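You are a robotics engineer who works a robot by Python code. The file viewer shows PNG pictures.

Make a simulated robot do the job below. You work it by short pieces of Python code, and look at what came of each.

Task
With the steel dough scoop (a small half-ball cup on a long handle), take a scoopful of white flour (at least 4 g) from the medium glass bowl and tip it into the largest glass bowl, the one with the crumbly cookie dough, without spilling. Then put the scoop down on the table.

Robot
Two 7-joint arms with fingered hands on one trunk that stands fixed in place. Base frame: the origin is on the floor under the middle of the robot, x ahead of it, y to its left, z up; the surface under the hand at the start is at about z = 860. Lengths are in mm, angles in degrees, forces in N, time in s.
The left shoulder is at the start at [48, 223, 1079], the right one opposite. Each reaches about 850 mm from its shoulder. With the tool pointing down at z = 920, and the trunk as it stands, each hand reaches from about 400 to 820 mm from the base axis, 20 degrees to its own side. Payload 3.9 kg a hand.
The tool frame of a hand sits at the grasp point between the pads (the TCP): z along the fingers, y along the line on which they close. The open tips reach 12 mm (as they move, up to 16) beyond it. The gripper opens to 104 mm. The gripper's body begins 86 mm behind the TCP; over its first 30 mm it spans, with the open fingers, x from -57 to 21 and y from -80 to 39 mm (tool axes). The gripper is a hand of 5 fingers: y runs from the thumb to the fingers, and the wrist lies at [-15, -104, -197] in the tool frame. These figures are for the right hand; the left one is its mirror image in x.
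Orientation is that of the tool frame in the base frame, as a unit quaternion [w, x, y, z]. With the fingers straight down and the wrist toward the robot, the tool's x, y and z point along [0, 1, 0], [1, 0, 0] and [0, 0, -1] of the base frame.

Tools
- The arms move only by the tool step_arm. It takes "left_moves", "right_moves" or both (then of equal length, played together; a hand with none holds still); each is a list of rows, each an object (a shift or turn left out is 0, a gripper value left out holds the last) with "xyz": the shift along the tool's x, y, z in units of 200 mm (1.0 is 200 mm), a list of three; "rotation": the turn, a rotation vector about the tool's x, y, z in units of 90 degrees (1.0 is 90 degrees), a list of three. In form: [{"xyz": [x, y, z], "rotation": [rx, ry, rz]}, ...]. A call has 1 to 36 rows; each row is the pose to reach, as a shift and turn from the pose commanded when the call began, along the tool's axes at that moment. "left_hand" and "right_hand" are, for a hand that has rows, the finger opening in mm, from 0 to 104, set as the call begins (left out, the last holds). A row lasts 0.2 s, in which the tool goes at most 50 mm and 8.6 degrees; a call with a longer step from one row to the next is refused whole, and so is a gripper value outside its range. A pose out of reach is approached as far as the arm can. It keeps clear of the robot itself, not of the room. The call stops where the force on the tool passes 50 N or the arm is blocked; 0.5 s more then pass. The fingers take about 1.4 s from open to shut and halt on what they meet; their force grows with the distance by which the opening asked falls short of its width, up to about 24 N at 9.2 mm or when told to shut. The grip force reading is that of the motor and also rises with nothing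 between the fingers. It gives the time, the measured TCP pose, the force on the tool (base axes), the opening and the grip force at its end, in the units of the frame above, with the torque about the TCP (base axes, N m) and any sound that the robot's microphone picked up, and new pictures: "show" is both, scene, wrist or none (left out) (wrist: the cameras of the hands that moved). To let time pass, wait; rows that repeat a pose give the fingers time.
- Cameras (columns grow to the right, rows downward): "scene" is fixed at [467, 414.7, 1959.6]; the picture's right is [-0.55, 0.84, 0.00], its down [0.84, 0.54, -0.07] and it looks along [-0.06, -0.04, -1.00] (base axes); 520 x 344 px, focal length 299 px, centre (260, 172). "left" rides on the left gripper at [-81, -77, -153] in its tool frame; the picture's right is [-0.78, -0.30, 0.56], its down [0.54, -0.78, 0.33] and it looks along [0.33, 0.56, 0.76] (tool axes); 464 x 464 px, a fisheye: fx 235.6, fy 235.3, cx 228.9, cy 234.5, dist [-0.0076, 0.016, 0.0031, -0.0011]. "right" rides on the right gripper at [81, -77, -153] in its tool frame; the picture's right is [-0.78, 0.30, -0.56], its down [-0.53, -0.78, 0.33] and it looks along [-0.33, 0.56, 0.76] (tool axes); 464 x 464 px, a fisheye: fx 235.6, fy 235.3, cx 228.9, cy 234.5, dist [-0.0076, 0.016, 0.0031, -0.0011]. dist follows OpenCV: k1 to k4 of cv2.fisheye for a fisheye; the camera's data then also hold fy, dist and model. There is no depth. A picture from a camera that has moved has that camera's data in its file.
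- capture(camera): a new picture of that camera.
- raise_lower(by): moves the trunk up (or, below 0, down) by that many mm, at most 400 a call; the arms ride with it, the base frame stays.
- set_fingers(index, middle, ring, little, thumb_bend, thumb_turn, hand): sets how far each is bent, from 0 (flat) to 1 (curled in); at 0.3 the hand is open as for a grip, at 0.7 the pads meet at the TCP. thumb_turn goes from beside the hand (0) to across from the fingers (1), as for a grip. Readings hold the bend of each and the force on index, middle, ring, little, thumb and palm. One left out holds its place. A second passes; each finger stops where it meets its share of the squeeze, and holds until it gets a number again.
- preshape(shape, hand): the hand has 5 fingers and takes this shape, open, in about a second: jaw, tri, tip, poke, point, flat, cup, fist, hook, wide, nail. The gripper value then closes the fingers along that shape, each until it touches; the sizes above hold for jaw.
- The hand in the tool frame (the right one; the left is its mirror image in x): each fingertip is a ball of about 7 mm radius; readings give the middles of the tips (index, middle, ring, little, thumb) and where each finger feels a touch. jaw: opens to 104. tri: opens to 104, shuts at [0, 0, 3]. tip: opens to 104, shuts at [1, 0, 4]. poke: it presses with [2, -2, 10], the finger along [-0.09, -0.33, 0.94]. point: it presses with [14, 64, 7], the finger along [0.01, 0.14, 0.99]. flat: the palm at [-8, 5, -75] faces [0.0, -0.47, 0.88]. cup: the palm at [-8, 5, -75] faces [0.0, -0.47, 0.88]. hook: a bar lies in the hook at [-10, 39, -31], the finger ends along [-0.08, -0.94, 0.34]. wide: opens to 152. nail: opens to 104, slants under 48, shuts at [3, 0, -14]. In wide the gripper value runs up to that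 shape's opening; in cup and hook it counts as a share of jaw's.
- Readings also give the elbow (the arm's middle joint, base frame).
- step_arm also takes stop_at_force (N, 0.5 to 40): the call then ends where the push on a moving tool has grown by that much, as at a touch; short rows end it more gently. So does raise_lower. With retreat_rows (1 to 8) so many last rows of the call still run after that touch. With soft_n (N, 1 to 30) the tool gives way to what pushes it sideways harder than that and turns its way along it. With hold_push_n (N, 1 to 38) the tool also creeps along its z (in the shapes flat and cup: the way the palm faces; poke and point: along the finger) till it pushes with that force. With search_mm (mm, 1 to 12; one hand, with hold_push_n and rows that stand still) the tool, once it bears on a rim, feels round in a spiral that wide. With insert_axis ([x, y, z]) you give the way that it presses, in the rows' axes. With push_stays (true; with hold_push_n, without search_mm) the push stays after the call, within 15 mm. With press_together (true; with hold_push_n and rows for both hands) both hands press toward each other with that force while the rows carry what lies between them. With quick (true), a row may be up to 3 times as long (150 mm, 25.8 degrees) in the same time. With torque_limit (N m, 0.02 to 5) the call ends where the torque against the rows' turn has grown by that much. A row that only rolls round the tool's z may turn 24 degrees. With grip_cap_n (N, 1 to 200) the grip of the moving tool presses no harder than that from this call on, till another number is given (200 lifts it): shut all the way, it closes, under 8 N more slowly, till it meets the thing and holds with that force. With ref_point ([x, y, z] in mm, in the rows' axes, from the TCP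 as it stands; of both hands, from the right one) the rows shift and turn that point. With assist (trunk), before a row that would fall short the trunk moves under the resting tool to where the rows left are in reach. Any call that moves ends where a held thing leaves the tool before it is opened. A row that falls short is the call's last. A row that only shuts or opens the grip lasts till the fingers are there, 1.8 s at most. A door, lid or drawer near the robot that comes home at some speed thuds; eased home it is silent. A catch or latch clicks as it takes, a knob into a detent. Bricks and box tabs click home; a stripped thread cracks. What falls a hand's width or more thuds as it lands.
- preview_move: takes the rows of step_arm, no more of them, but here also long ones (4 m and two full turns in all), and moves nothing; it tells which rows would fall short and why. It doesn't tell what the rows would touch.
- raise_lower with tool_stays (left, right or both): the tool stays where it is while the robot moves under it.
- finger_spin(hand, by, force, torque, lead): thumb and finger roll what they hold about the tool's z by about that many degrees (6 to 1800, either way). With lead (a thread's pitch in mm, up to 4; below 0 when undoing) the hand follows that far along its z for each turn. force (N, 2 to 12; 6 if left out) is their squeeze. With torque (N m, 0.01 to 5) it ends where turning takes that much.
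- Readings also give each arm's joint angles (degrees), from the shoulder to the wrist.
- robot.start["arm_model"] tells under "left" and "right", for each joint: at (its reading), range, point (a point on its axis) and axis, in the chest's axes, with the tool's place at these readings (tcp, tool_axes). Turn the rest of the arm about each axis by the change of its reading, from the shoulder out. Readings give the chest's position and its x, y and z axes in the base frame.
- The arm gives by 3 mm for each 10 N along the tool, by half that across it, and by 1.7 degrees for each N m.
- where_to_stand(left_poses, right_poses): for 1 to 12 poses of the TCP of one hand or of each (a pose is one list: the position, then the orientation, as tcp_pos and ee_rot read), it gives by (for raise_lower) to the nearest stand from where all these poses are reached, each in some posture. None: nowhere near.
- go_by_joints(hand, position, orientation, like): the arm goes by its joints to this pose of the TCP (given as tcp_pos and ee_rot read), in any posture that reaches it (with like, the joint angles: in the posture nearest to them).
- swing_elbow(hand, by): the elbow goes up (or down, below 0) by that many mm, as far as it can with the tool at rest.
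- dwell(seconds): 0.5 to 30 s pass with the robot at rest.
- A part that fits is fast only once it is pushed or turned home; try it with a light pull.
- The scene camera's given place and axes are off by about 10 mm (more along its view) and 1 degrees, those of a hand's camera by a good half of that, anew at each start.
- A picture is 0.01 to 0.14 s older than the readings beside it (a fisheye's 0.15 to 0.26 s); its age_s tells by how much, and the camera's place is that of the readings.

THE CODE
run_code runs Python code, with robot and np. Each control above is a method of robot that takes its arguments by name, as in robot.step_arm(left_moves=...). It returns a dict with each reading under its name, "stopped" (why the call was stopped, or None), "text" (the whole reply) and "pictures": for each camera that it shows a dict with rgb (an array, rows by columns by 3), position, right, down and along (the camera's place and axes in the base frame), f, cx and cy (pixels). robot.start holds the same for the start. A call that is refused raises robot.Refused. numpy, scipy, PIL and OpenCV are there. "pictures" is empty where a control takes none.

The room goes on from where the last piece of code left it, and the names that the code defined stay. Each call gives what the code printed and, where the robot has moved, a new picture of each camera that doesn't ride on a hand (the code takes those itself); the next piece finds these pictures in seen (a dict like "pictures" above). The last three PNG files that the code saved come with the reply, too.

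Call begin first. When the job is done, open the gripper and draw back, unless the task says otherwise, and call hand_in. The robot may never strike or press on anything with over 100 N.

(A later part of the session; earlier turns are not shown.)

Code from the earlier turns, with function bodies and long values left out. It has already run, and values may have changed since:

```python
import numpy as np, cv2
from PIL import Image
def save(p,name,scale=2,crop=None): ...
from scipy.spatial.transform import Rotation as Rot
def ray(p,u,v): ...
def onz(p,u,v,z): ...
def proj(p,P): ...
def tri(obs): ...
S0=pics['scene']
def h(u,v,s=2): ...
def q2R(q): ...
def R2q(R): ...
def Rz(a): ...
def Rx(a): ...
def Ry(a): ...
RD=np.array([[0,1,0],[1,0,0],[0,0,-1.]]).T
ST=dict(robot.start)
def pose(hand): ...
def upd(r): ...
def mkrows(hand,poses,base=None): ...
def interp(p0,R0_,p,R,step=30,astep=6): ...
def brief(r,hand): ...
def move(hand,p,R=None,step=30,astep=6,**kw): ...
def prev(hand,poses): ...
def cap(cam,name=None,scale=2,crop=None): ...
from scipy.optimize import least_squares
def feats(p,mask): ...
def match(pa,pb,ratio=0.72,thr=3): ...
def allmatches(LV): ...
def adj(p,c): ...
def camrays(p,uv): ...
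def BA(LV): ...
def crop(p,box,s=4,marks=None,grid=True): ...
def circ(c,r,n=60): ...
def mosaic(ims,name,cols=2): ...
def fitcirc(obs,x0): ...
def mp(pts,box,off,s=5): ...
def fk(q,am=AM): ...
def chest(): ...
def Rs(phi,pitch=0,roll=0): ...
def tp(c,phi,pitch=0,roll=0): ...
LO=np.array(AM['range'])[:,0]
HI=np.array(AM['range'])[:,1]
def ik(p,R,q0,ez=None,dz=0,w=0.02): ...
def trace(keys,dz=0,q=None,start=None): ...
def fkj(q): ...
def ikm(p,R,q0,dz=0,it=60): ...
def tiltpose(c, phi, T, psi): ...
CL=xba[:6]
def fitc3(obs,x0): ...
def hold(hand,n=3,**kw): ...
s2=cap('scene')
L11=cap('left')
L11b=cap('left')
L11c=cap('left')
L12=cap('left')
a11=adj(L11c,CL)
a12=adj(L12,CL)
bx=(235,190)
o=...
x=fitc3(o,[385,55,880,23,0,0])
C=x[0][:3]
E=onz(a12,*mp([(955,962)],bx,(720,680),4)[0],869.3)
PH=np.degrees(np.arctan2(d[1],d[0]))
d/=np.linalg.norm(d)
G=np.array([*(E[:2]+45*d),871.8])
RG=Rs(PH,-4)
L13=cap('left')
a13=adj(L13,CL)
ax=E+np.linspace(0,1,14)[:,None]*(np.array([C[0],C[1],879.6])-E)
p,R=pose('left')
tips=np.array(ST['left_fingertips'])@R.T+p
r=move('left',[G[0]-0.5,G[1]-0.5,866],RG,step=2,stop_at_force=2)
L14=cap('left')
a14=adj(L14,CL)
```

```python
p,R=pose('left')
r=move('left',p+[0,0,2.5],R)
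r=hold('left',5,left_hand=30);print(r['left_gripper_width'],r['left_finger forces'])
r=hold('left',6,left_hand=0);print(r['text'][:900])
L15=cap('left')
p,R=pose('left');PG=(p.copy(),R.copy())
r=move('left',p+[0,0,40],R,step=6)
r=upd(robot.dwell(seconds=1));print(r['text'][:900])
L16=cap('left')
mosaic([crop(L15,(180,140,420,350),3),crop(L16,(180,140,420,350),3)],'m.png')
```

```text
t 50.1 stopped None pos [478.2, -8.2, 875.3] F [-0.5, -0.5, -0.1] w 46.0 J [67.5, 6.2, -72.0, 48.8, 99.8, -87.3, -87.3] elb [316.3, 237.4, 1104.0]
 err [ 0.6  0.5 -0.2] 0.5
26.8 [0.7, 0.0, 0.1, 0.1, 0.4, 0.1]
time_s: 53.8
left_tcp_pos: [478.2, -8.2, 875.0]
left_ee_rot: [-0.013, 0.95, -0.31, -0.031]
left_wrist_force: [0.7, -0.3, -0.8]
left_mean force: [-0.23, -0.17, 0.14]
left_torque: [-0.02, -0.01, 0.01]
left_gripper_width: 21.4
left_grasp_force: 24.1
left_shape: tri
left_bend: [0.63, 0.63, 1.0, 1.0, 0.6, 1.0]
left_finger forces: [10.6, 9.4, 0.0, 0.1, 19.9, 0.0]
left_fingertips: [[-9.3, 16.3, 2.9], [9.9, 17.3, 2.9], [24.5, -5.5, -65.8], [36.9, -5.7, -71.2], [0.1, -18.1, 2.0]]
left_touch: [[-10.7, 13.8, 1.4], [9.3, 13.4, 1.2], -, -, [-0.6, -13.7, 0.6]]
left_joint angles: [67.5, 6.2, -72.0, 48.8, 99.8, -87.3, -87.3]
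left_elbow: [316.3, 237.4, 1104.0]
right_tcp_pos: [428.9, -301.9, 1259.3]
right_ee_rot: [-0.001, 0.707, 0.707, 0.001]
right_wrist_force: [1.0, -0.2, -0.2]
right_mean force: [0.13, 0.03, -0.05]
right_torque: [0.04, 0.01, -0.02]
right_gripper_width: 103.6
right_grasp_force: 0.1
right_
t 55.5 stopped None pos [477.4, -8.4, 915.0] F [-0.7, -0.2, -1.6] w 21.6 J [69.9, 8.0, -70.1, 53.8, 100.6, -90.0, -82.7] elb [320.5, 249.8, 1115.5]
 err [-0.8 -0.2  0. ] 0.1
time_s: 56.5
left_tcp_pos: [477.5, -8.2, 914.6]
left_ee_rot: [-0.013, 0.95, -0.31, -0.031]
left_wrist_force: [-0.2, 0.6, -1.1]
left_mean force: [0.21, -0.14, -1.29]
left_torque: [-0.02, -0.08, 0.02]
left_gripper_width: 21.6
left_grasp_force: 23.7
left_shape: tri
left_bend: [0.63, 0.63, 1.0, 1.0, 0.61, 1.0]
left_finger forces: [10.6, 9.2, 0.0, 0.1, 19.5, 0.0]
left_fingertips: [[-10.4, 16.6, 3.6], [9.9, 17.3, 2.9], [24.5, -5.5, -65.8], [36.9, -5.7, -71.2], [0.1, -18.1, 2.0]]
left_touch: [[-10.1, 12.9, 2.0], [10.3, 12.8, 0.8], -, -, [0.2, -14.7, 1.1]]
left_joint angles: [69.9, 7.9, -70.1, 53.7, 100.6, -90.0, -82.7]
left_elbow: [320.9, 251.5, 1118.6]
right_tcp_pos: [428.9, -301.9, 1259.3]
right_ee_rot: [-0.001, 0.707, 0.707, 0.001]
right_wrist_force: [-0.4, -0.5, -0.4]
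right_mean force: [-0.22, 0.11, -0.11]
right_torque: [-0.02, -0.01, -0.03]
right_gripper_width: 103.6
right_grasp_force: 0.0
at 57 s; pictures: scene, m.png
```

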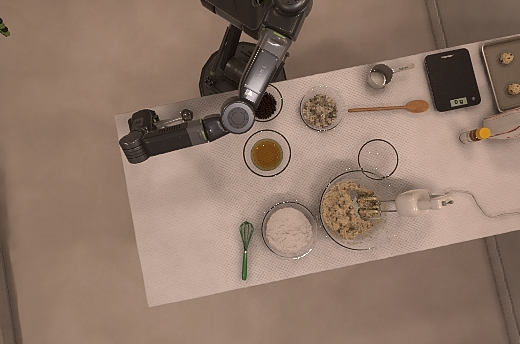

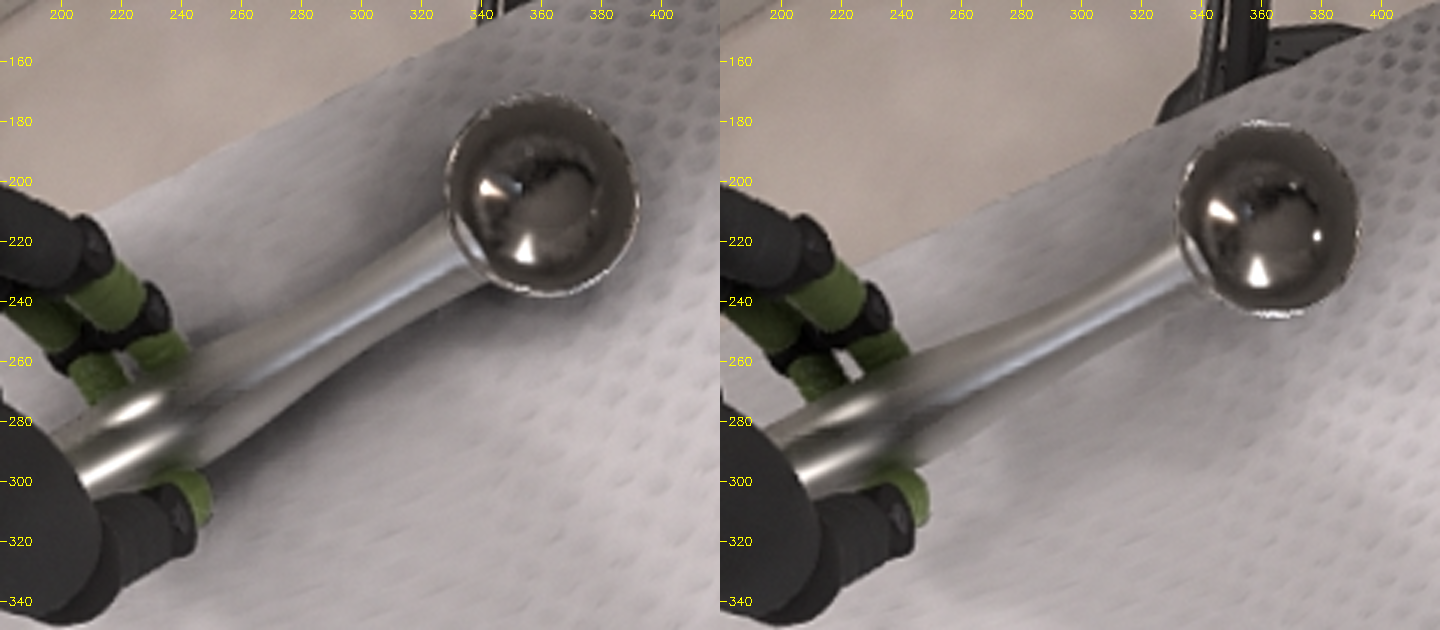

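```python
r=upd(robot.dwell(seconds=6));print(r['left_mean force'],r['left_torque'],r['left_finger forces'],r['left_fingertips'],r['left_touch'])
L17=cap('left')
mosaic([crop(x,(310,155,410,260),7) for x in (L15,L16,L17)],'m.png',3)
```

```text
[-0.13, 0.0, -0.99] [-0.03, -0.06, -0.01] [10.2, 9.8, 0.1, 0.1, 19.6, 0.0] [[-7.9, 16.0, 3.2], [8.5, 16.0, 3.2], [25.0, -4.1, -65.8], [36.9, -5.7, -71.2], [-0.2, -18.1, 1.8]] [[-9.1, 12.1, 2.0], [8.5, 12.0, 0.7], None, None, [-0.4, -14.3, 1.2]]
at 63 s; pictures: scene
```

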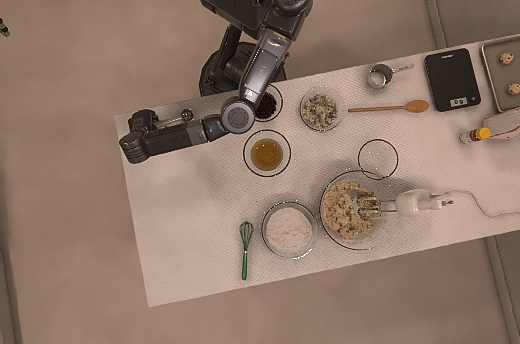

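View /workdir/runs/start0/m.png

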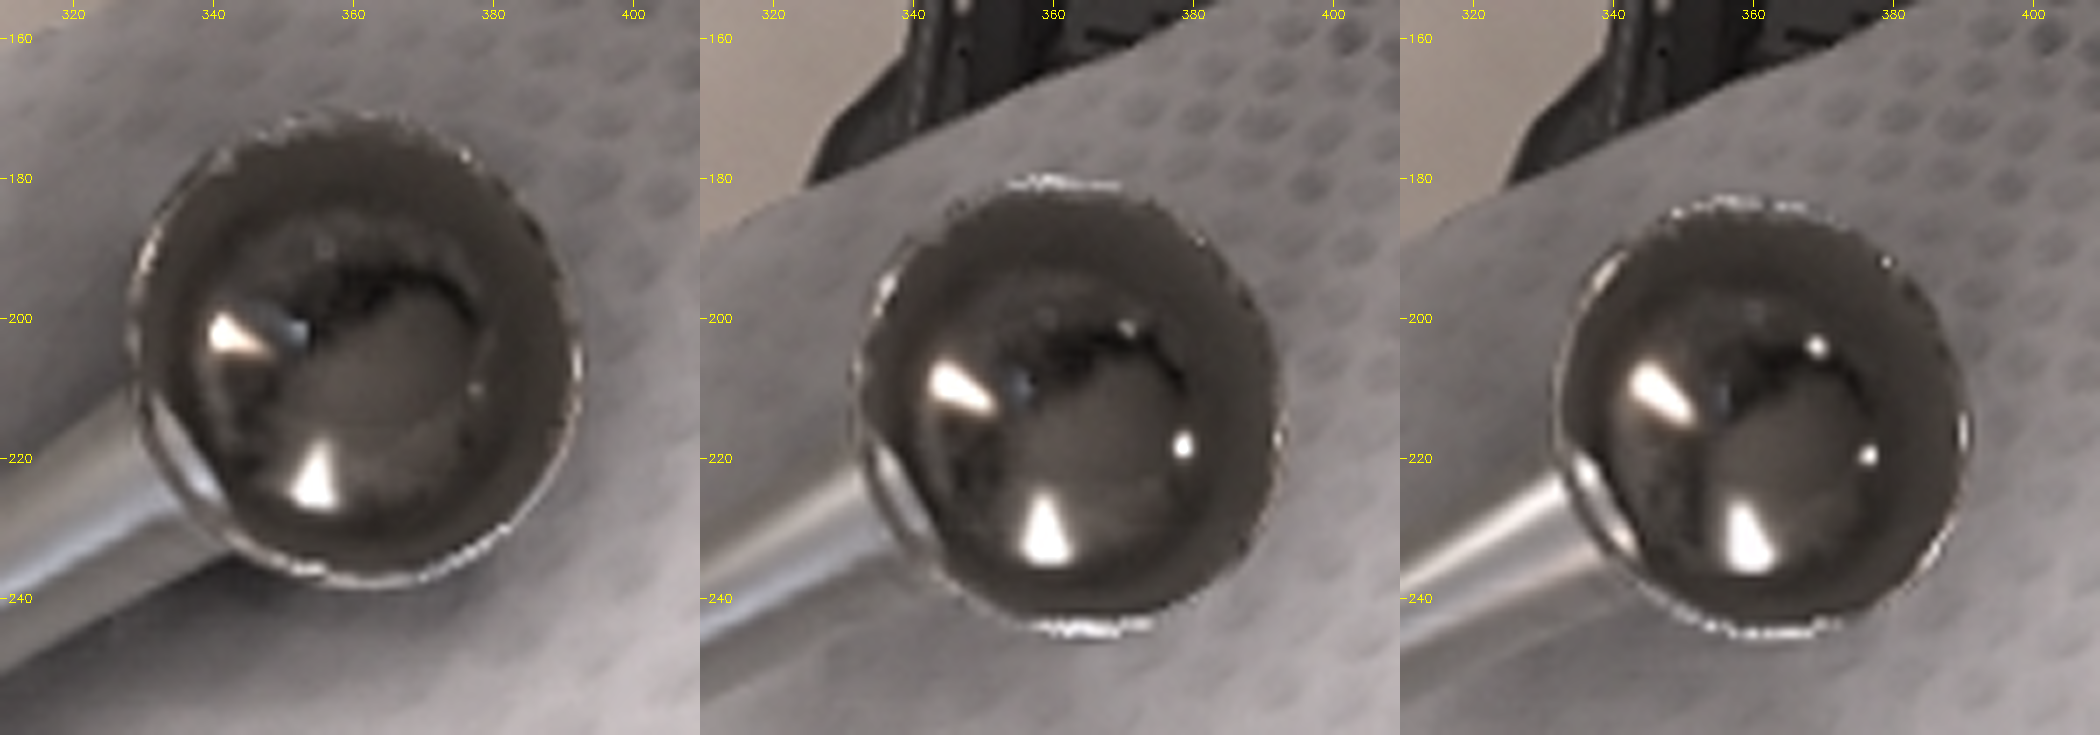

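```python
def toolcam(p):
    a=adj(p,CL);t,R=p['tcp'];q=dict(a)
    q['position']=R.T@(a['position']-t)
    for k in('right','down','along'): q[k]=R.T@a[k]
    return q
def cupmodel(x,n=48,r=23.2):
    # x: centre (3) in tool frame, roll deg ; rim plane contains the handle direction (+ small offset)
    c=np.array(x[:3]);hx=c-np.array([0,0,-6.]);hx/=np.linalg.norm(hx)
    hy=np.cross([0,0,-1.],hx);hy/=np.linalg.norm(hy);hz=np.cross(hx,hy)
    a=np.radians(x[3]);hy,hz=hy*np.cos(a)+hz*np.sin(a),hz*np.cos(a)-hy*np.sin(a)
    t=np.linspace(0,2*np.pi,n,endpoint=False)
    return c+r*(np.cos(t)[:,None]*hx+np.sin(t)[:,None]*hy),hz
def fitcup(p,pts,x0=(-111,0,-3,0)):
    q=toolcam(p)
    def res(x):
        _,n=cupmodel(x);o=[]
        for a in pts:
            d=ray(q,*a);P=q['position']+d*((x[:3]-q['position'])@n)/(d@n);o.append(np.linalg.norm(P-x[:3])-23.2)
        return np.array(o)
    s=least_squares(res,x0);return s.x,cupmodel(s.x)[1],round(np.std(s.fun),2)
bx=(310,155)
print(fitcup(L15,mp([(345,112),(468,152),(555,255),(583,375),(510,532),(370,587),(240,550),(150,430),(129,330),(160,228),(240,140)],bx,(0,0),7)))
print(fitcup(L16,mp([(1050,178),(1205,238),(1272,330),(1284,435),(1240,565),(1090,632),(945,585),(870,470),(854,375),(885,280),(955,207)],bx,(700,0),7)))
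print(fitcup(L17,mp([(1735,199),(1890,258),(1950,350),(1968,435),(1930,560),(1765,636),(1640,590),(1570,490),(1554,390),(1600,268),(1675,212)],bx,(1400,0),7)))
r=upd(robot.dwell(seconds=10));L18=cap('left')
r=upd(robot.dwell(seconds=10));L19=cap('left');print(r['left_mean force'],r['left_torque'],r['left_finger forces'],r['left_fingertips'],r['left_touch'])
mosaic([crop(x,(310,155,410,260),5) for x in (L17,L18,L19)],'m2.png',3)
```

```text
(array([-112.198,   -0.764,    0.965,   23.334]), array([-0.054, -0.396, -0.916]), np.float64(0.17))
(array([-111.054,   -3.031,    7.347,   19.593]), array([-0.103, -0.338, -0.935]), np.float64(0.21))
(array([-110.516,   -1.126,   13.084,   19.92 ]), array([-0.156, -0.342, -0.926]), np.float64(0.14))
[-0.06, -0.04, -1.13] [-0.03, -0.03, -0.01] [9.9, 9.5, 0.1, 0.0, 19.0, 0.1] [[-9.7, 17.2, 3.3], [9.1, 15.4, 3.5], [25.0, -4.1, -65.8], [36.9, -5.7, -71.2], [-1.2, -17.8, 2.5]] [[-8.4, 13.6, 1.7], [8.5, 12.6, 1.7], None, None, [-0.1, -13.9, 0.7]]
at 83 s; pictures: scene, m2.png
```

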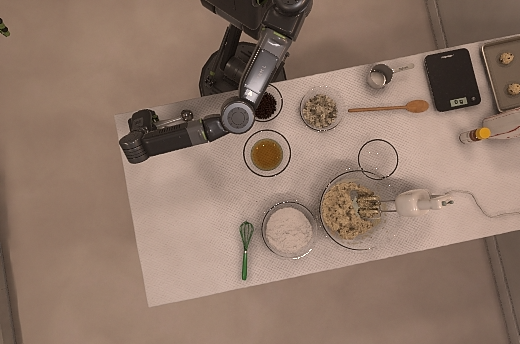

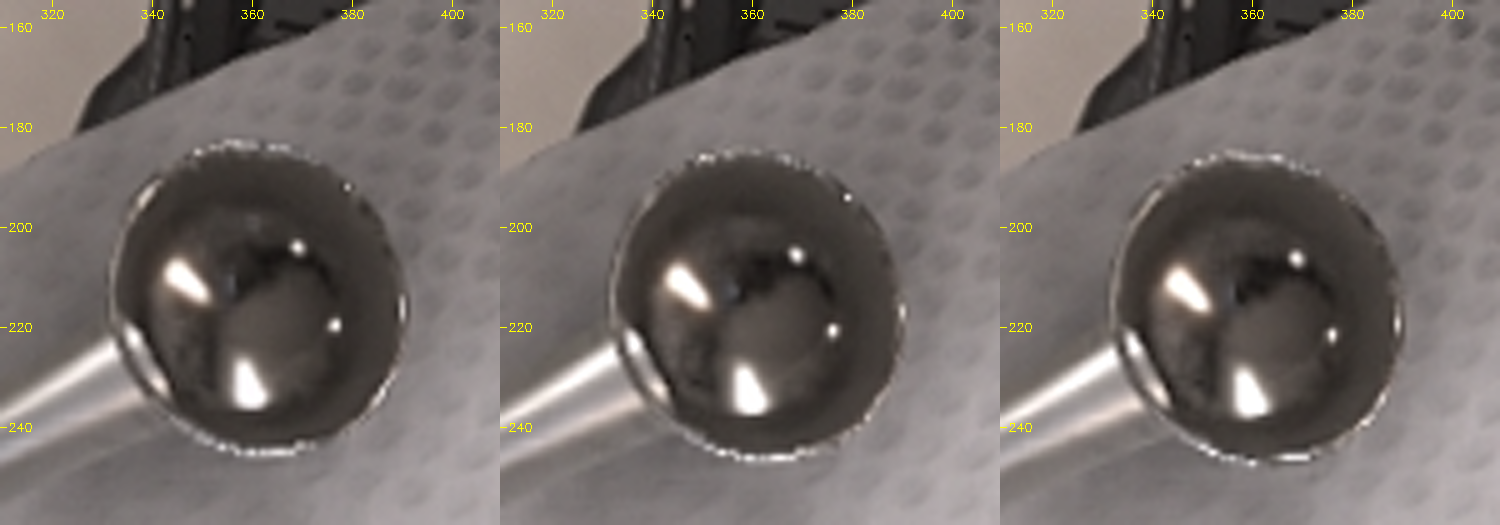

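```python
move('left',[520,80,1080],Rs(190),step=20)
p,R=pose('left');cupw=p+R@[-110,-1,15];print(cupw)
# right camera: look at the cup from the right, level with it
RC_POS=np.array([81,-77,-153.])
Rr=Rz(90)@RD@Rx(-35)
camd=Rr@RC_POS;print(camd,Rr@np.array([-0.33,0.56,0.76]))
for yaw in (30,50,70):
  for t in (30,50):
    Rr=Rz(yaw)@RD@Rx(-t)
    pt=cupw+[0,-230,30]-Rr@RC_POS
    print(yaw,t,pt,end=' ');print(robot.preview_move(right_moves=mkrows('right',[(pt,Rr)]))['text'][:150])
```

```text
t 85.0 stopped None pos [521.7, 77.5, 1079.9] F [-0.5, 0.2, -1.3] w 20.1 J [79.5, 30.4, -62.6, 80.3, 96.7, -78.4, -33.2] elb [298.9, 377.5, 1182.4]
 err [ 1.7 -2.5 -0.1] 0.2
[ 413.199   59.195 1065.119]
[ -81.    -150.832   81.165] [ 0.33   0.895 -0.301]
30 30 [ 577.7   -169.361 1001.117] every row is in reach
right fingertips at the last pose, as now bent (base frame): [[620.0, -138.0, 1029.0], [630.0, -152.0, 1029.0], [637.0, -167.0, 
30 50 [ 598.065 -157.604 1055.758] every row is in reach
right fingertips at the last pose, as now bent (base frame): [[630.0, -132.0, 1100.0], [639.0, -146.0, 1100.0], [645.0, -162.0, 
50 30 [ 567.286 -113.186 1001.117] every row is in reach
right fingertips at the last pose, as now bent (base frame): [[597.0, -69.0, 1029.0], [610.0, -79.0, 1029.0], [622.0, -91.0, 103
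50 50 [ 582.401  -95.172 1055.758] every row is in reach
right fingertips at the last pose, as now bent (base frame): [[604.0, -60.0, 1100.0], [618.0, -70.0, 1100.0], [629.0, -84.0, 110
70 30 [ 538.286  -63.96  1001.117] right hand would fall short: row 1 (row 1: joint 7 at its end (1 is at the shoulder); short by 130.0 mm and 27.0 degrees; another posture of the arm r
70 50 [ 546.329  -41.863 1055.758] every row is in reach
right fingertips at the last pose, as now bent (base frame): [[555.0, -2.0, 1100.0], [571.0, -7.0, 1100.0], [586.0, -15.0, 1103.
at 85 s; pictures: scene
```

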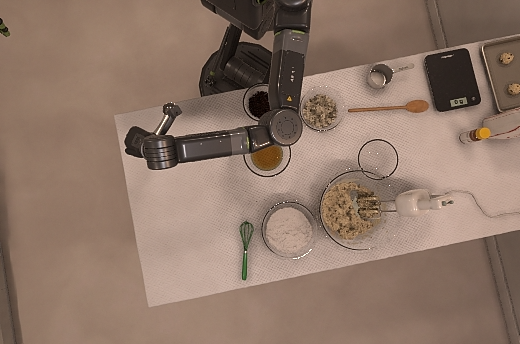

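```python
Rr=Rz(50)@RD@Rx(-40)
pt=np.array([430,-190,1110])-Rr@RC_POS;print(pt)
move('left',[430,130,1080],Rs(230),step=20)
move('right',pt,Rr)
R1=cap('right','r1.png')
move('left',[430,130,1080],Rs(270),step=20)
R2=cap('right','r2.png');L20=cap('left')
print(ST['left_fingertips'],ST['left_touch'],ST['left_finger forces'])
mosaic([crop(x,(180,140,420,350),3) for x in (L19,L20)],'m3.png')
```

```text
[ 593.181 -121.543 1042.29 ]
t 87.0 stopped None pos [427.5, 133.0, 1082.1] F [-0.5, 0.1, -1.3] w 20.5 J [77.6, 52.1, -63.9, 120.4, 75.2, -74.3, 26.1] elb [225.4, 471.9, 1190.5]
 err [-2.5  3.   2.1] 0.4
t 90.9 stopped None pos [595.6, -121.2, 1042.6] F [-1.5, 0.0, 0.3] w 103.7 J [102.4, 45.0, -127.1, 89.5, -115.4, -18.6, -148.7] elb [256.5, -442.6, 1267.9]
 err [2.4 0.3 0.3] 0.4
t 92.6 stopped None pos [431.5, 130.5, 1077.3] F [-1.3, 1.2, -1.4] w 20.4 J [80.2, 42.3, -68.4, 125.8, 54.7, -98.5, 74.1] elb [265.4, 431.1, 1192.9]
 err [ 1.5  0.5 -2.7] 0.3
[[-9.4, 15.8, 2.9], [10.6, 15.9, 4.2], [25.0, -4.1, -65.8], [36.9, -5.7, -71.2], [-1.2, -17.8, 2.5]] [[-9.6, 12.9, 1.8], [9.1, 11.0, 1.0], None, None, [0.2, -13.6, 1.3]] [10.5, 8.9, 0.0, 0.0, 18.8, 0.1]
at 93 s; pictures: scene, r1.png, r2.png, m3.png
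```

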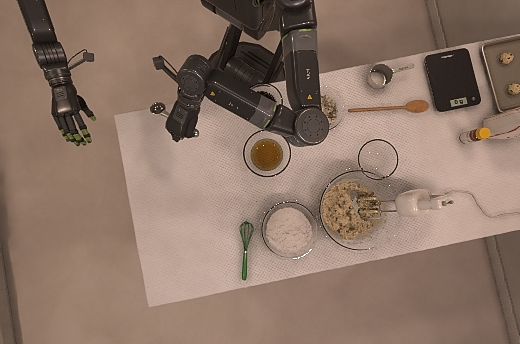

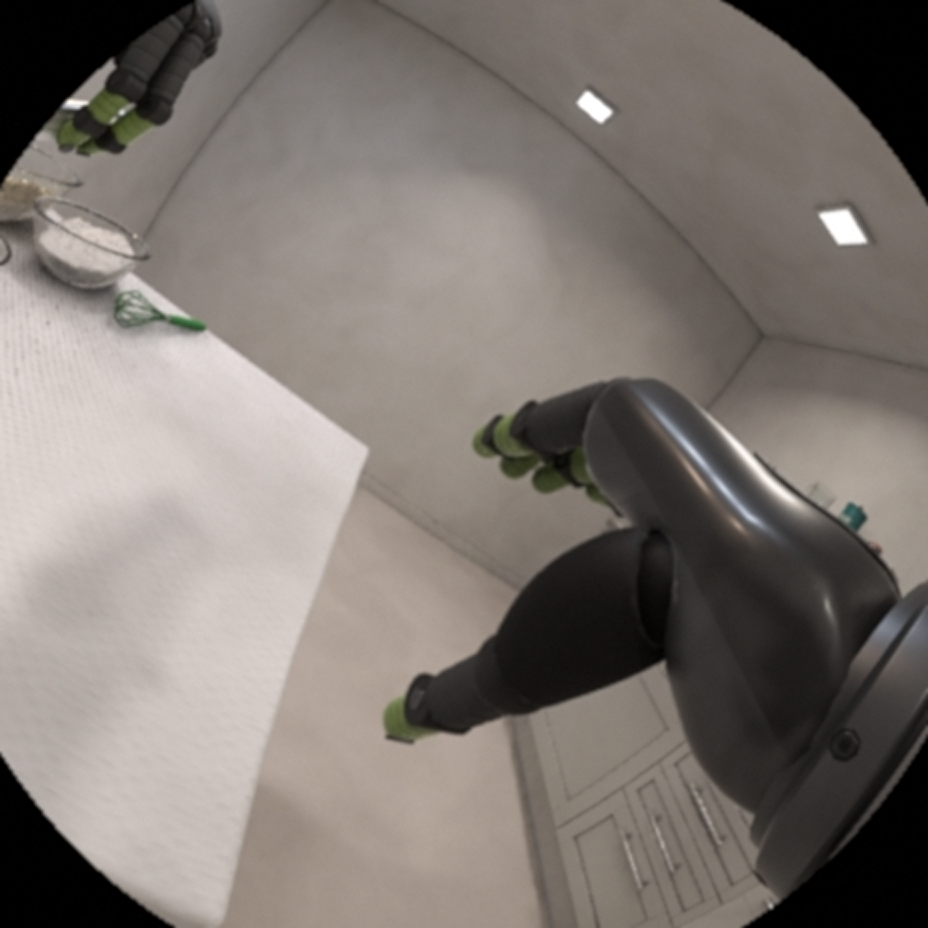

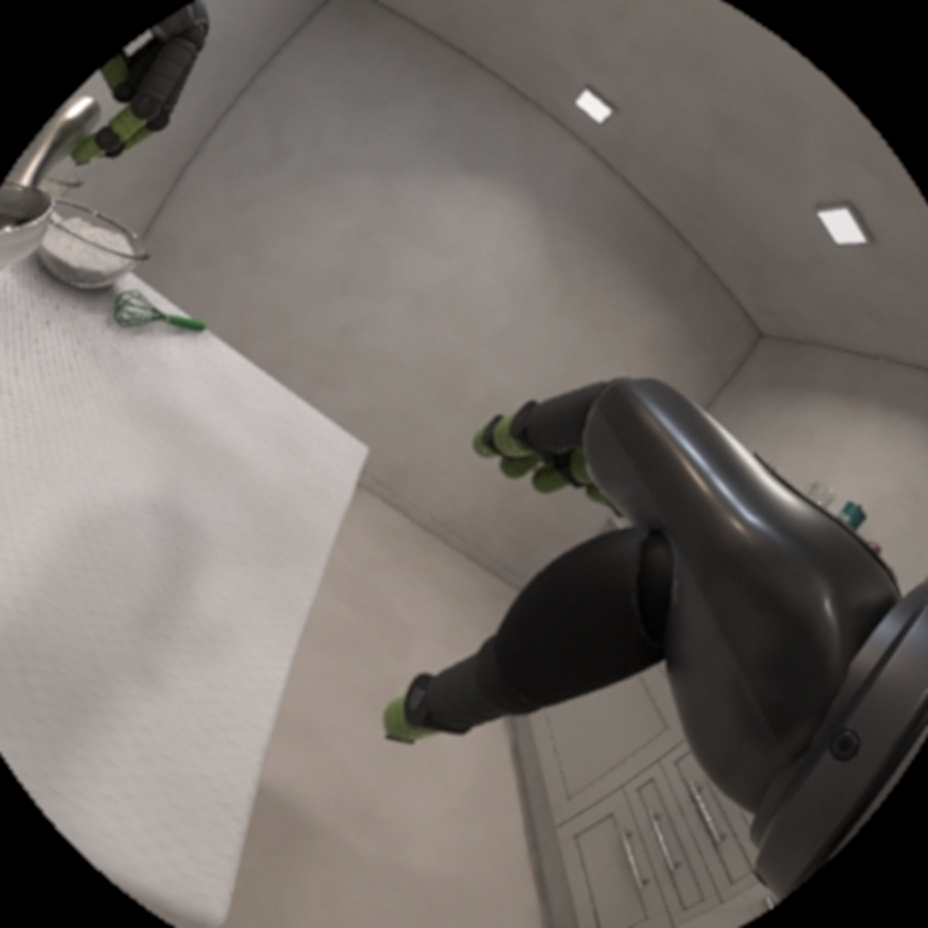

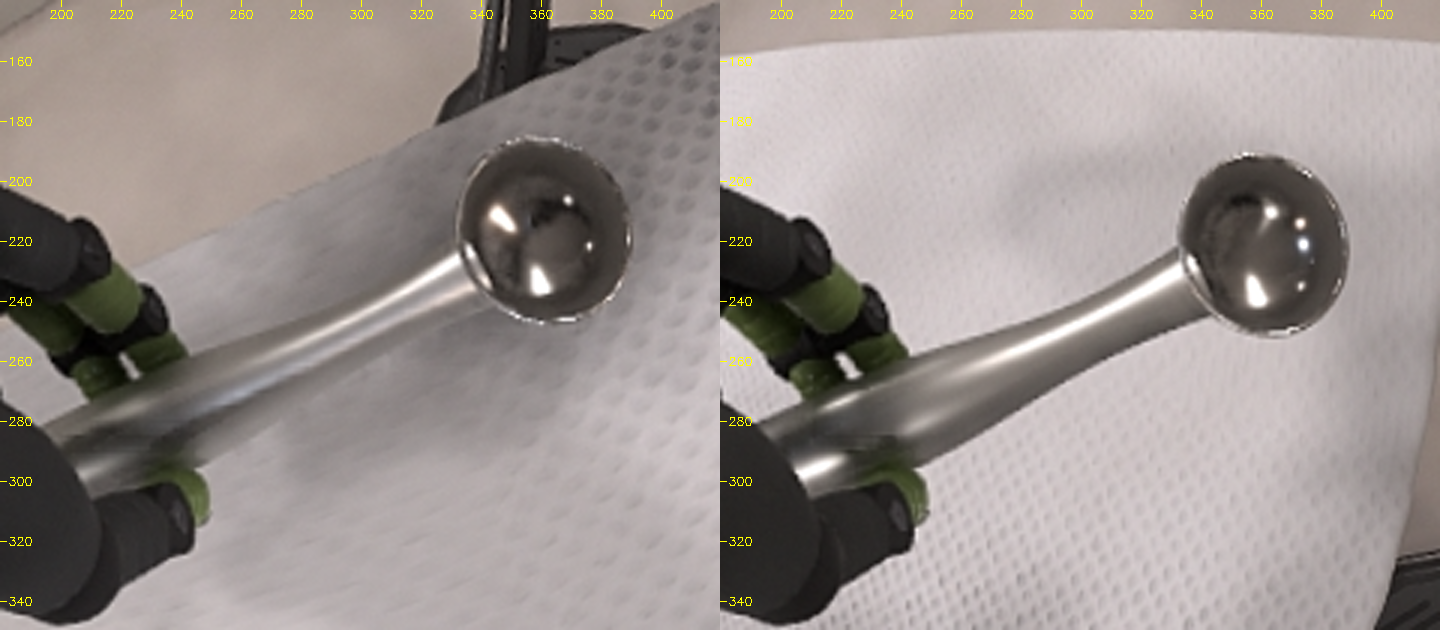

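```python
move('left',[500,100,1060],Rs(250),step=15)
R3=cap('right');L21=cap('left')
move('left',[540,60,1060],Rs(195),step=15)
R4=cap('right')
R3['tl']=L21['tcp'];R4['tl']=pose('left')
mosaic([crop(R3,(0,30,200,230),4),crop(R4,(0,30,200,230),4),crop(L21,(310,165,410,265),7)],'m4.png')
```

```text
t 95.0 stopped None pos [501.5, 100.7, 1061.4] F [1.2, 0.5, -0.9] w 5.0 J [79.4, 38.5, -69.6, 108.5, 58.6, -80.0, 46.8] elb [275.0, 411.9, 1179.3]
 err [1.5 0.7 1.4] 0.3
t 97.6 stopped None pos [539.9, 59.1, 1060.2] F [0.8, 0.6, -1.2] w 2.1 J [78.8, 27.6, -64.5, 78.0, 92.7, -74.3, -29.0] elb [304.0, 357.8, 1173.9]
 err [-0.1 -0.9  0.2] 0.2
at 98 s; pictures: scene, m4.png
```

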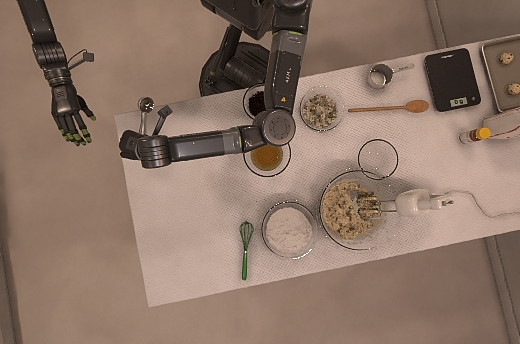

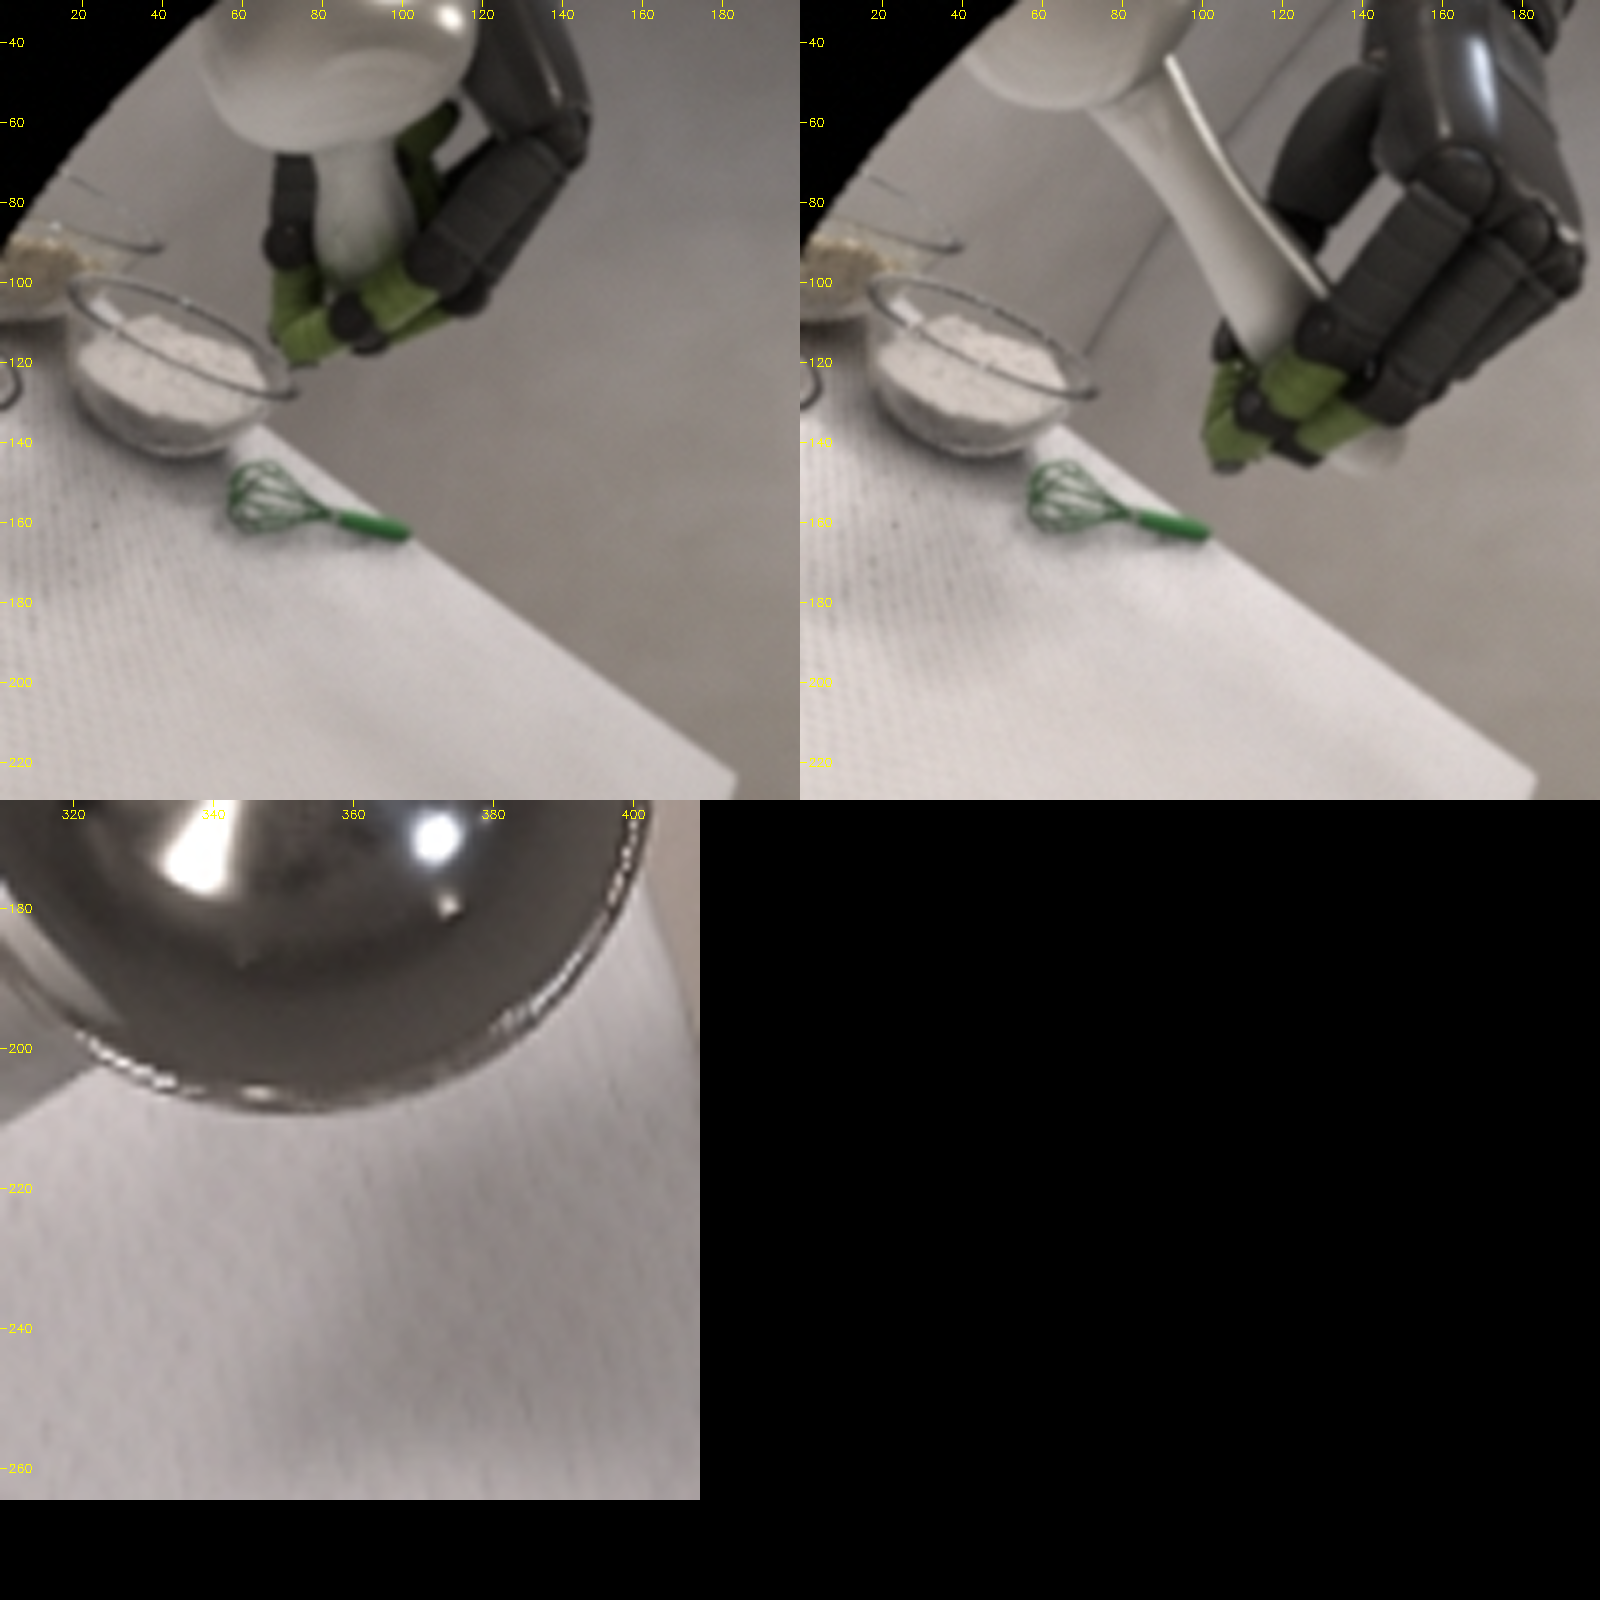

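```python
r=upd(robot.dwell(seconds=1));print(r['text'][:800])
L22=cap('left','l22.png');R5=cap('right','r5.png');R5['tl']=pose('left')
mosaic([crop(x,(150,90,430,350),3) for x in (L21,L22)],'m5.png')
```

```text
time_s: 98.6
left_tcp_pos: [539.1, 58.7, 1058.9]
left_ee_rot: [-0.001, 0.992, 0.128, -0.001]
left_wrist_force: [0.2, -0.5, -0.9]
left_mean force: [-0.06, -0.03, -1.24]
left_torque: [0.02, -0.05, -0.03]
left_gripper_width: 0.3
left_grasp_force: 23.8
left_shape: tri
left_bend: [0.7, 0.73, 1.0, 1.0, 0.71, 1.0]
left_finger forces: [5.4, 1.6, 5.2, 0.1, 7.1, 0.0]
left_fingertips: [[-6.7, 5.7, 4.2], [9.3, -1.6, 0.1], [25.0, -4.1, -65.8], [36.9, -5.7, -71.2], [-0.6, -0.4, -1.4]]
left_touch: [[-6.4, 15.1, -28.8], [9.4, 10.9, -12.8], [26.3, 4.0, -39.2], -, [0.2, -6.1, -24.0]]
left_joint angles: [78.7, 27.5, -64.5, 77.7, 92.8, -74.4, -29.5]
left_elbow: [309.6, 358.9, 1173.3]
right_tcp_pos: [596.6, -120.5, 1041.7]
right_ee_rot: [0.116, 0.321, 0.882, 0.324]
right_wrist_force: [0.7, -0.1, 0.6]
right_mea
at 99 s; pictures: scene, l22.png, r5.png, m5.png
```

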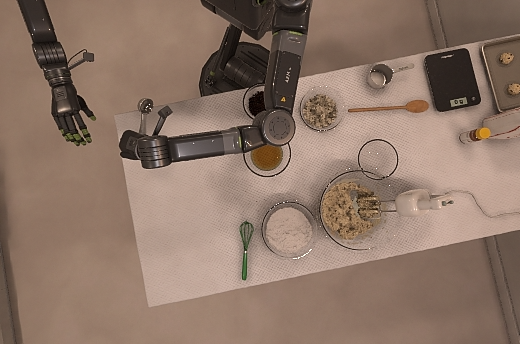

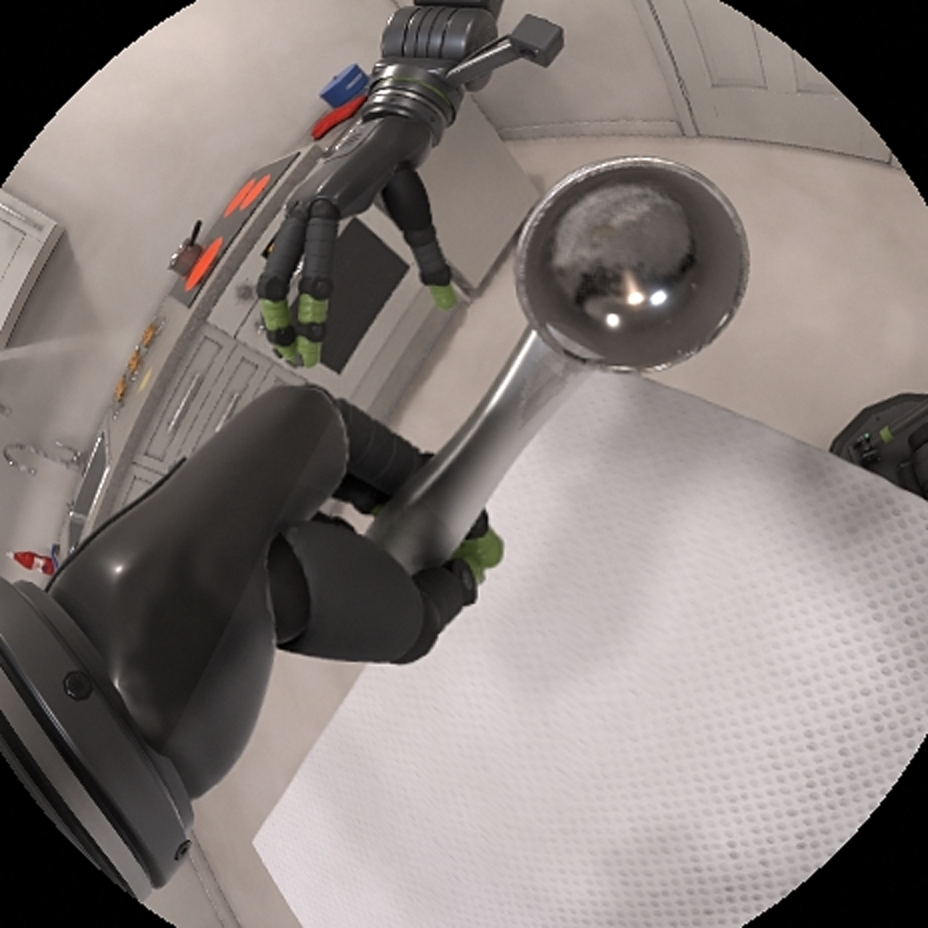

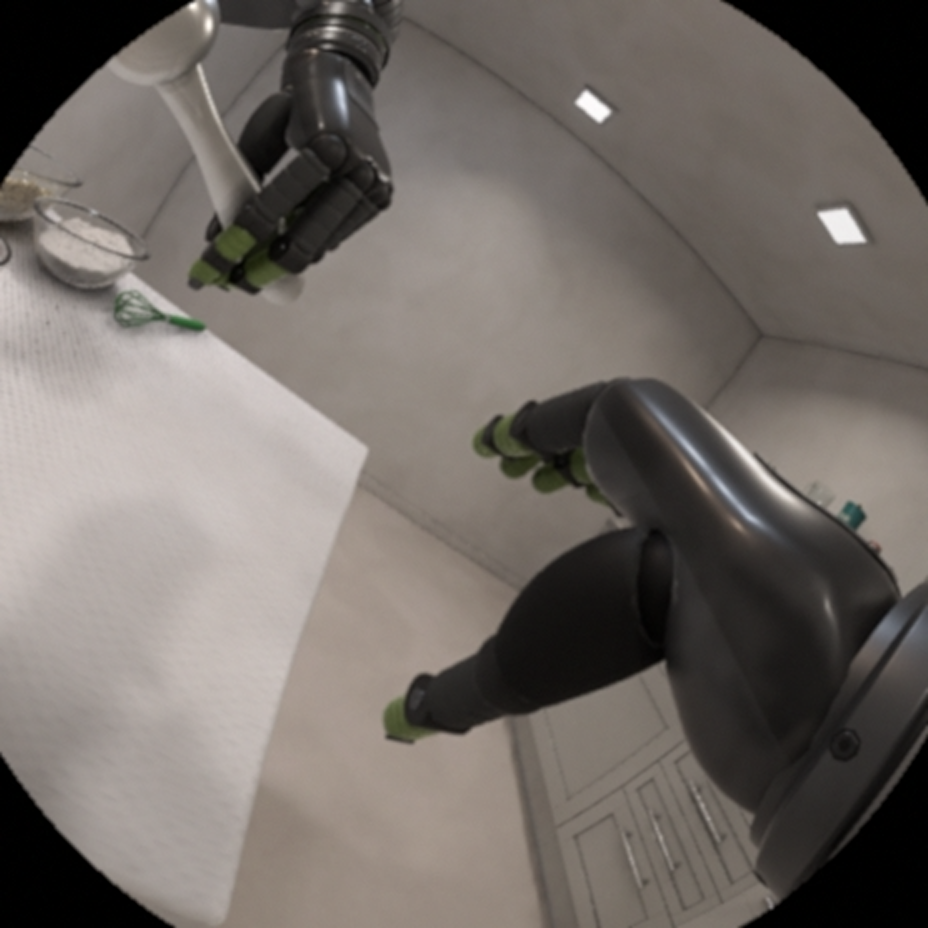

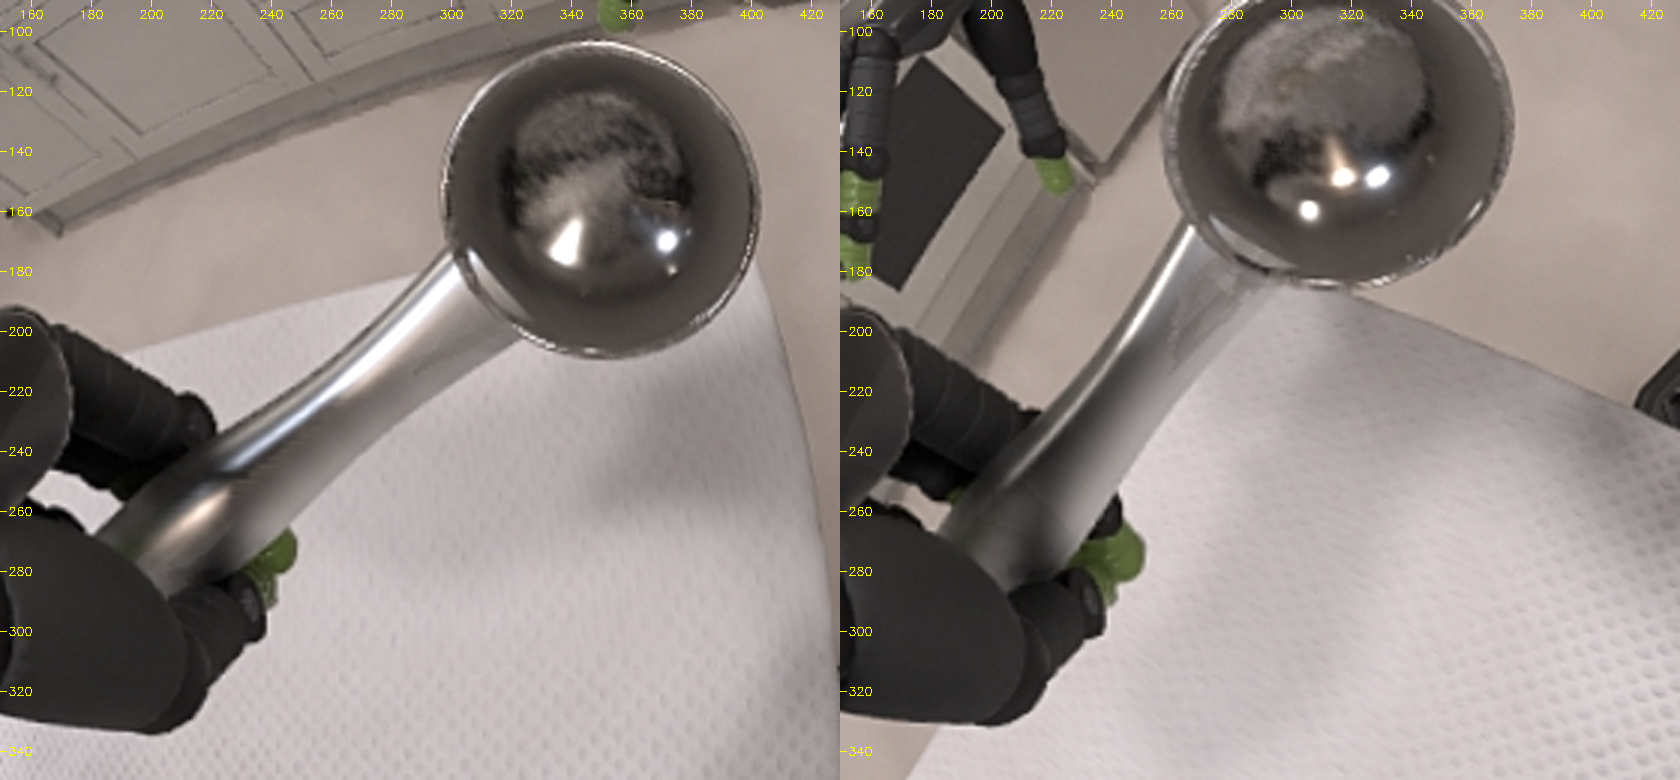

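```python
def circ3(c,n,r=23.2,N=48):
    n=np.array(n,float);n/=np.linalg.norm(n);a=np.cross(n,[0.1,1,0.05]);a/=np.linalg.norm(a);b=np.cross(n,a)
    t=np.linspace(0,2*np.pi,N,endpoint=False);return np.array(c)+r*(np.cos(t)[:,None]*a+np.sin(t)[:,None]*b)
def fitcup2(p,pts,c0,n0):
    q=toolcam(p);n0=np.array(n0,float);n0/=np.linalg.norm(n0)
    def res(x):
        n=x[3:]/np.linalg.norm(x[3:]);o=[np.linalg.norm(x[3:])-1]
        for a in pts:
            d=ray(q,*a);P=q['position']+d*((x[:3]-q['position'])@n)/(d@n);o.append(np.linalg.norm(P-x[:3])-23.2)
        return np.array(o)
    s=least_squares(res,[*c0,*n0]);return s.x[:3],s.x[3:],round(np.std(s.fun),2)
pts=[h(*a) for a in [(640,156),(705,177),(742,222),(749,268),(728,326),(680,362),(630,371),(575,360),(530,318),(515,262),(528,210),(575,169)]]
for n0 in ([0.55,-0.3,-0.8],[0.5,0,-0.85],[0,-0.9,-0.3],[-0.4,-0.8,-0.4]):
    print(fitcup2(L22,pts,[-85,5,-90],n0))
print(ST['left_touch'])
```

```text
(array([-98.155,  -2.738, -85.552]), array([ 0.07 , -0.362, -0.93 ]), np.float64(0.18))
(array([-98.155,  -2.738, -85.552]), array([ 0.07 , -0.362, -0.93 ]), np.float64(0.18))
(array([-96.962,  -5.519, -82.461]), array([ 0.297, -0.892, -0.34 ]), np.float64(0.16))
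(array([-98.155,  -2.738, -85.552]), array([ 0.07 , -0.362, -0.93 ]), np.float64(0.18))
[[-6.4, 15.1, -28.8], [9.4, 10.9, -12.8], [26.3, 4.0, -39.2], None, [0.2, -6.1, -24.0]]
at 99 s; pictures: none, as the robot has not moved
```

```python
FB=np.array([522.3,576.5,938.5]);FR=99.;DB=np.array([342,729.5,965.]);DR=137.
CYL=[(FB[:2],FR,FB[2]+3),(DB[:2],DR,DB[2]+3),(np.array([346,370.]),86,923),(np.array([195,255.]),70,923),(np.array([130,460.]),85,930),(np.array([142,705.]),75,925)]
CAPS=[(np.array([245,835,985.]),np.array([200,880,900.]),62),(np.array([190,890,990.]),np.array([150,935,890.]),50),(np.array([265,817,986.]),np.array([310,755,945.]),35),(np.array([590,440,885.]),np.array([752,540,875.]),28)]
def sdist(P):
    P=np.atleast_2d(P);d=P[:,2]-862
    for c,r,z in CYL:
        a=np.linalg.norm(P[:,:2]-c,axis=1)-r;b=P[:,2]-z
        d=np.minimum(d,np.where((a>0)&(b>0),np.hypot(a,b),np.maximum(a,b)))
    for a,b,r in CAPS:
        t=np.clip((P-a)@(b-a)/((b-a)@(b-a)),0,1);d=np.minimum(d,np.linalg.norm(P-a-t[:,None]*(b-a),axis=1)-r)
    return d
HS=np.array([[x,y,z,r] for x in (-8,15,40) for y,z,r in ((0,-32,14),(28,-42,14),(25,-75,18),(-5,-100,24),(-25,-115,26))]+[[-2,-35,-55,18],[0,-15,-20,14],[-5,-40,-85,20],[15,-55,-135,38],[15,-80,-165,40],[15,-104,-197,52],[-87,-87,-167,27],[-50,-85,-165,15]],float)
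def grip(c,hx,n):
    hx=np.array(hx,float);hx/=np.linalg.norm(hx);n=np.array(n,float);n-=hx*(n@hx);n/=np.linalg.norm(n)
    return np.array(c,float),np.stack([hx,np.cross(n,hx),n],1)
def SR(phi,T=0,psi=0):
    return Rot.from_rotvec(Rz(phi+psi)@np.array([0,1.,0])*T,degrees=True).as_matrix()@Rz(phi)
def tool_for(g,c,S):
    R=S@g[1].T;return np.array(c,float)-R@g[0],R
def clear(p,R,pts=None):
    d=(sdist(HS[:,:3]@R.T+p)-HS[:,3]).min()
    if pts is not None:
        t=np.linspace(0,1,6)[:,None]
        d=min(d,(sdist(pts[3]+t*(pts[5]-pts[3]))-50).min())
    return d
def evalpose(p,R,q0=None):
    best=None
    for q in ([q0] if q0 is not None else [np.array([110,60,-90,90,60,-90,j7]) for j7 in (60,-60)]):
        q,e,m,pts=ikm(p,R,q,it=40)
        q[6]=(q[6]+180)%360-180
        m=np.minimum(q-LO,HI-q).min()
        sc=m-e
        if best is None or sc>best[0]: best=(sc,clear(p,R,pts),q)
    return best
import warnings;warnings.filterwarnings('ignore')
for rho in (-60,-30,0,30,60,90,120):
    g=grip([-110,8,-52],[-1,0,0],[0,-np.sin(np.radians(rho)),-np.cos(np.radians(rho))])
    out=[]
    for phi in range(-150,181,30):
        u=Rz(phi)@[1,0,0]
        ev=[evalpose(*tool_for(g,np.array([FB[0],FB[1],z])+s*u,SR(phi,T))) for s,z,T in ((-15,910,48),(15,900,35),(25,965,0))]
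        m=min(e[0] for e in ev);c=min(e[1] for e in ev)
        if m>-3: out.append(f'{phi}:m{m:.0f},c{c:.0f},j7 {ev[0][2][6]:.0f}')
    print(rho,out)
```

```text
-60 ['-90:m5,c-79,j7 2', '-60:m12,c-50,j7 111', '-30:m31,c-34,j7 80', '0:m3,c-34,j7 87']
-30 ['-90:m41,c-28,j7 46', '-60:m60,c-28,j7 60', '-30:m26,c-36,j7 69', '0:m9,c-28,j7 87', '30:m-1,c-28,j7 86']
0 ['-90:m30,c-22,j7 10', '-60:m43,c-30,j7 39', '-30:m21,c-32,j7 61', '0:m10,c-22,j7 76']
30 ['-60:m28,c-30,j7 25', '-30:m15,c-36,j7 39']
60 ['60:m4,c-15,j7 126', '90:m6,c-15,j7 160', '120:m6,c-15,j7 -166', '150:m27,c-15,j7 -112']
90 ['60:m28,c-15,j7 144', '90:m43,c-15,j7 -28', '120:m61,c-15,j7 -58', '150:m49,c-15,j7 -45']
120 ['60:m30,c-62,j7 -79', '90:m55,c-22,j7 33', '120:m57,c-22,j7 -17', '150:m42,c-22,j7 -22']
at 99 s; pictures: none, as the robot has not moved
```

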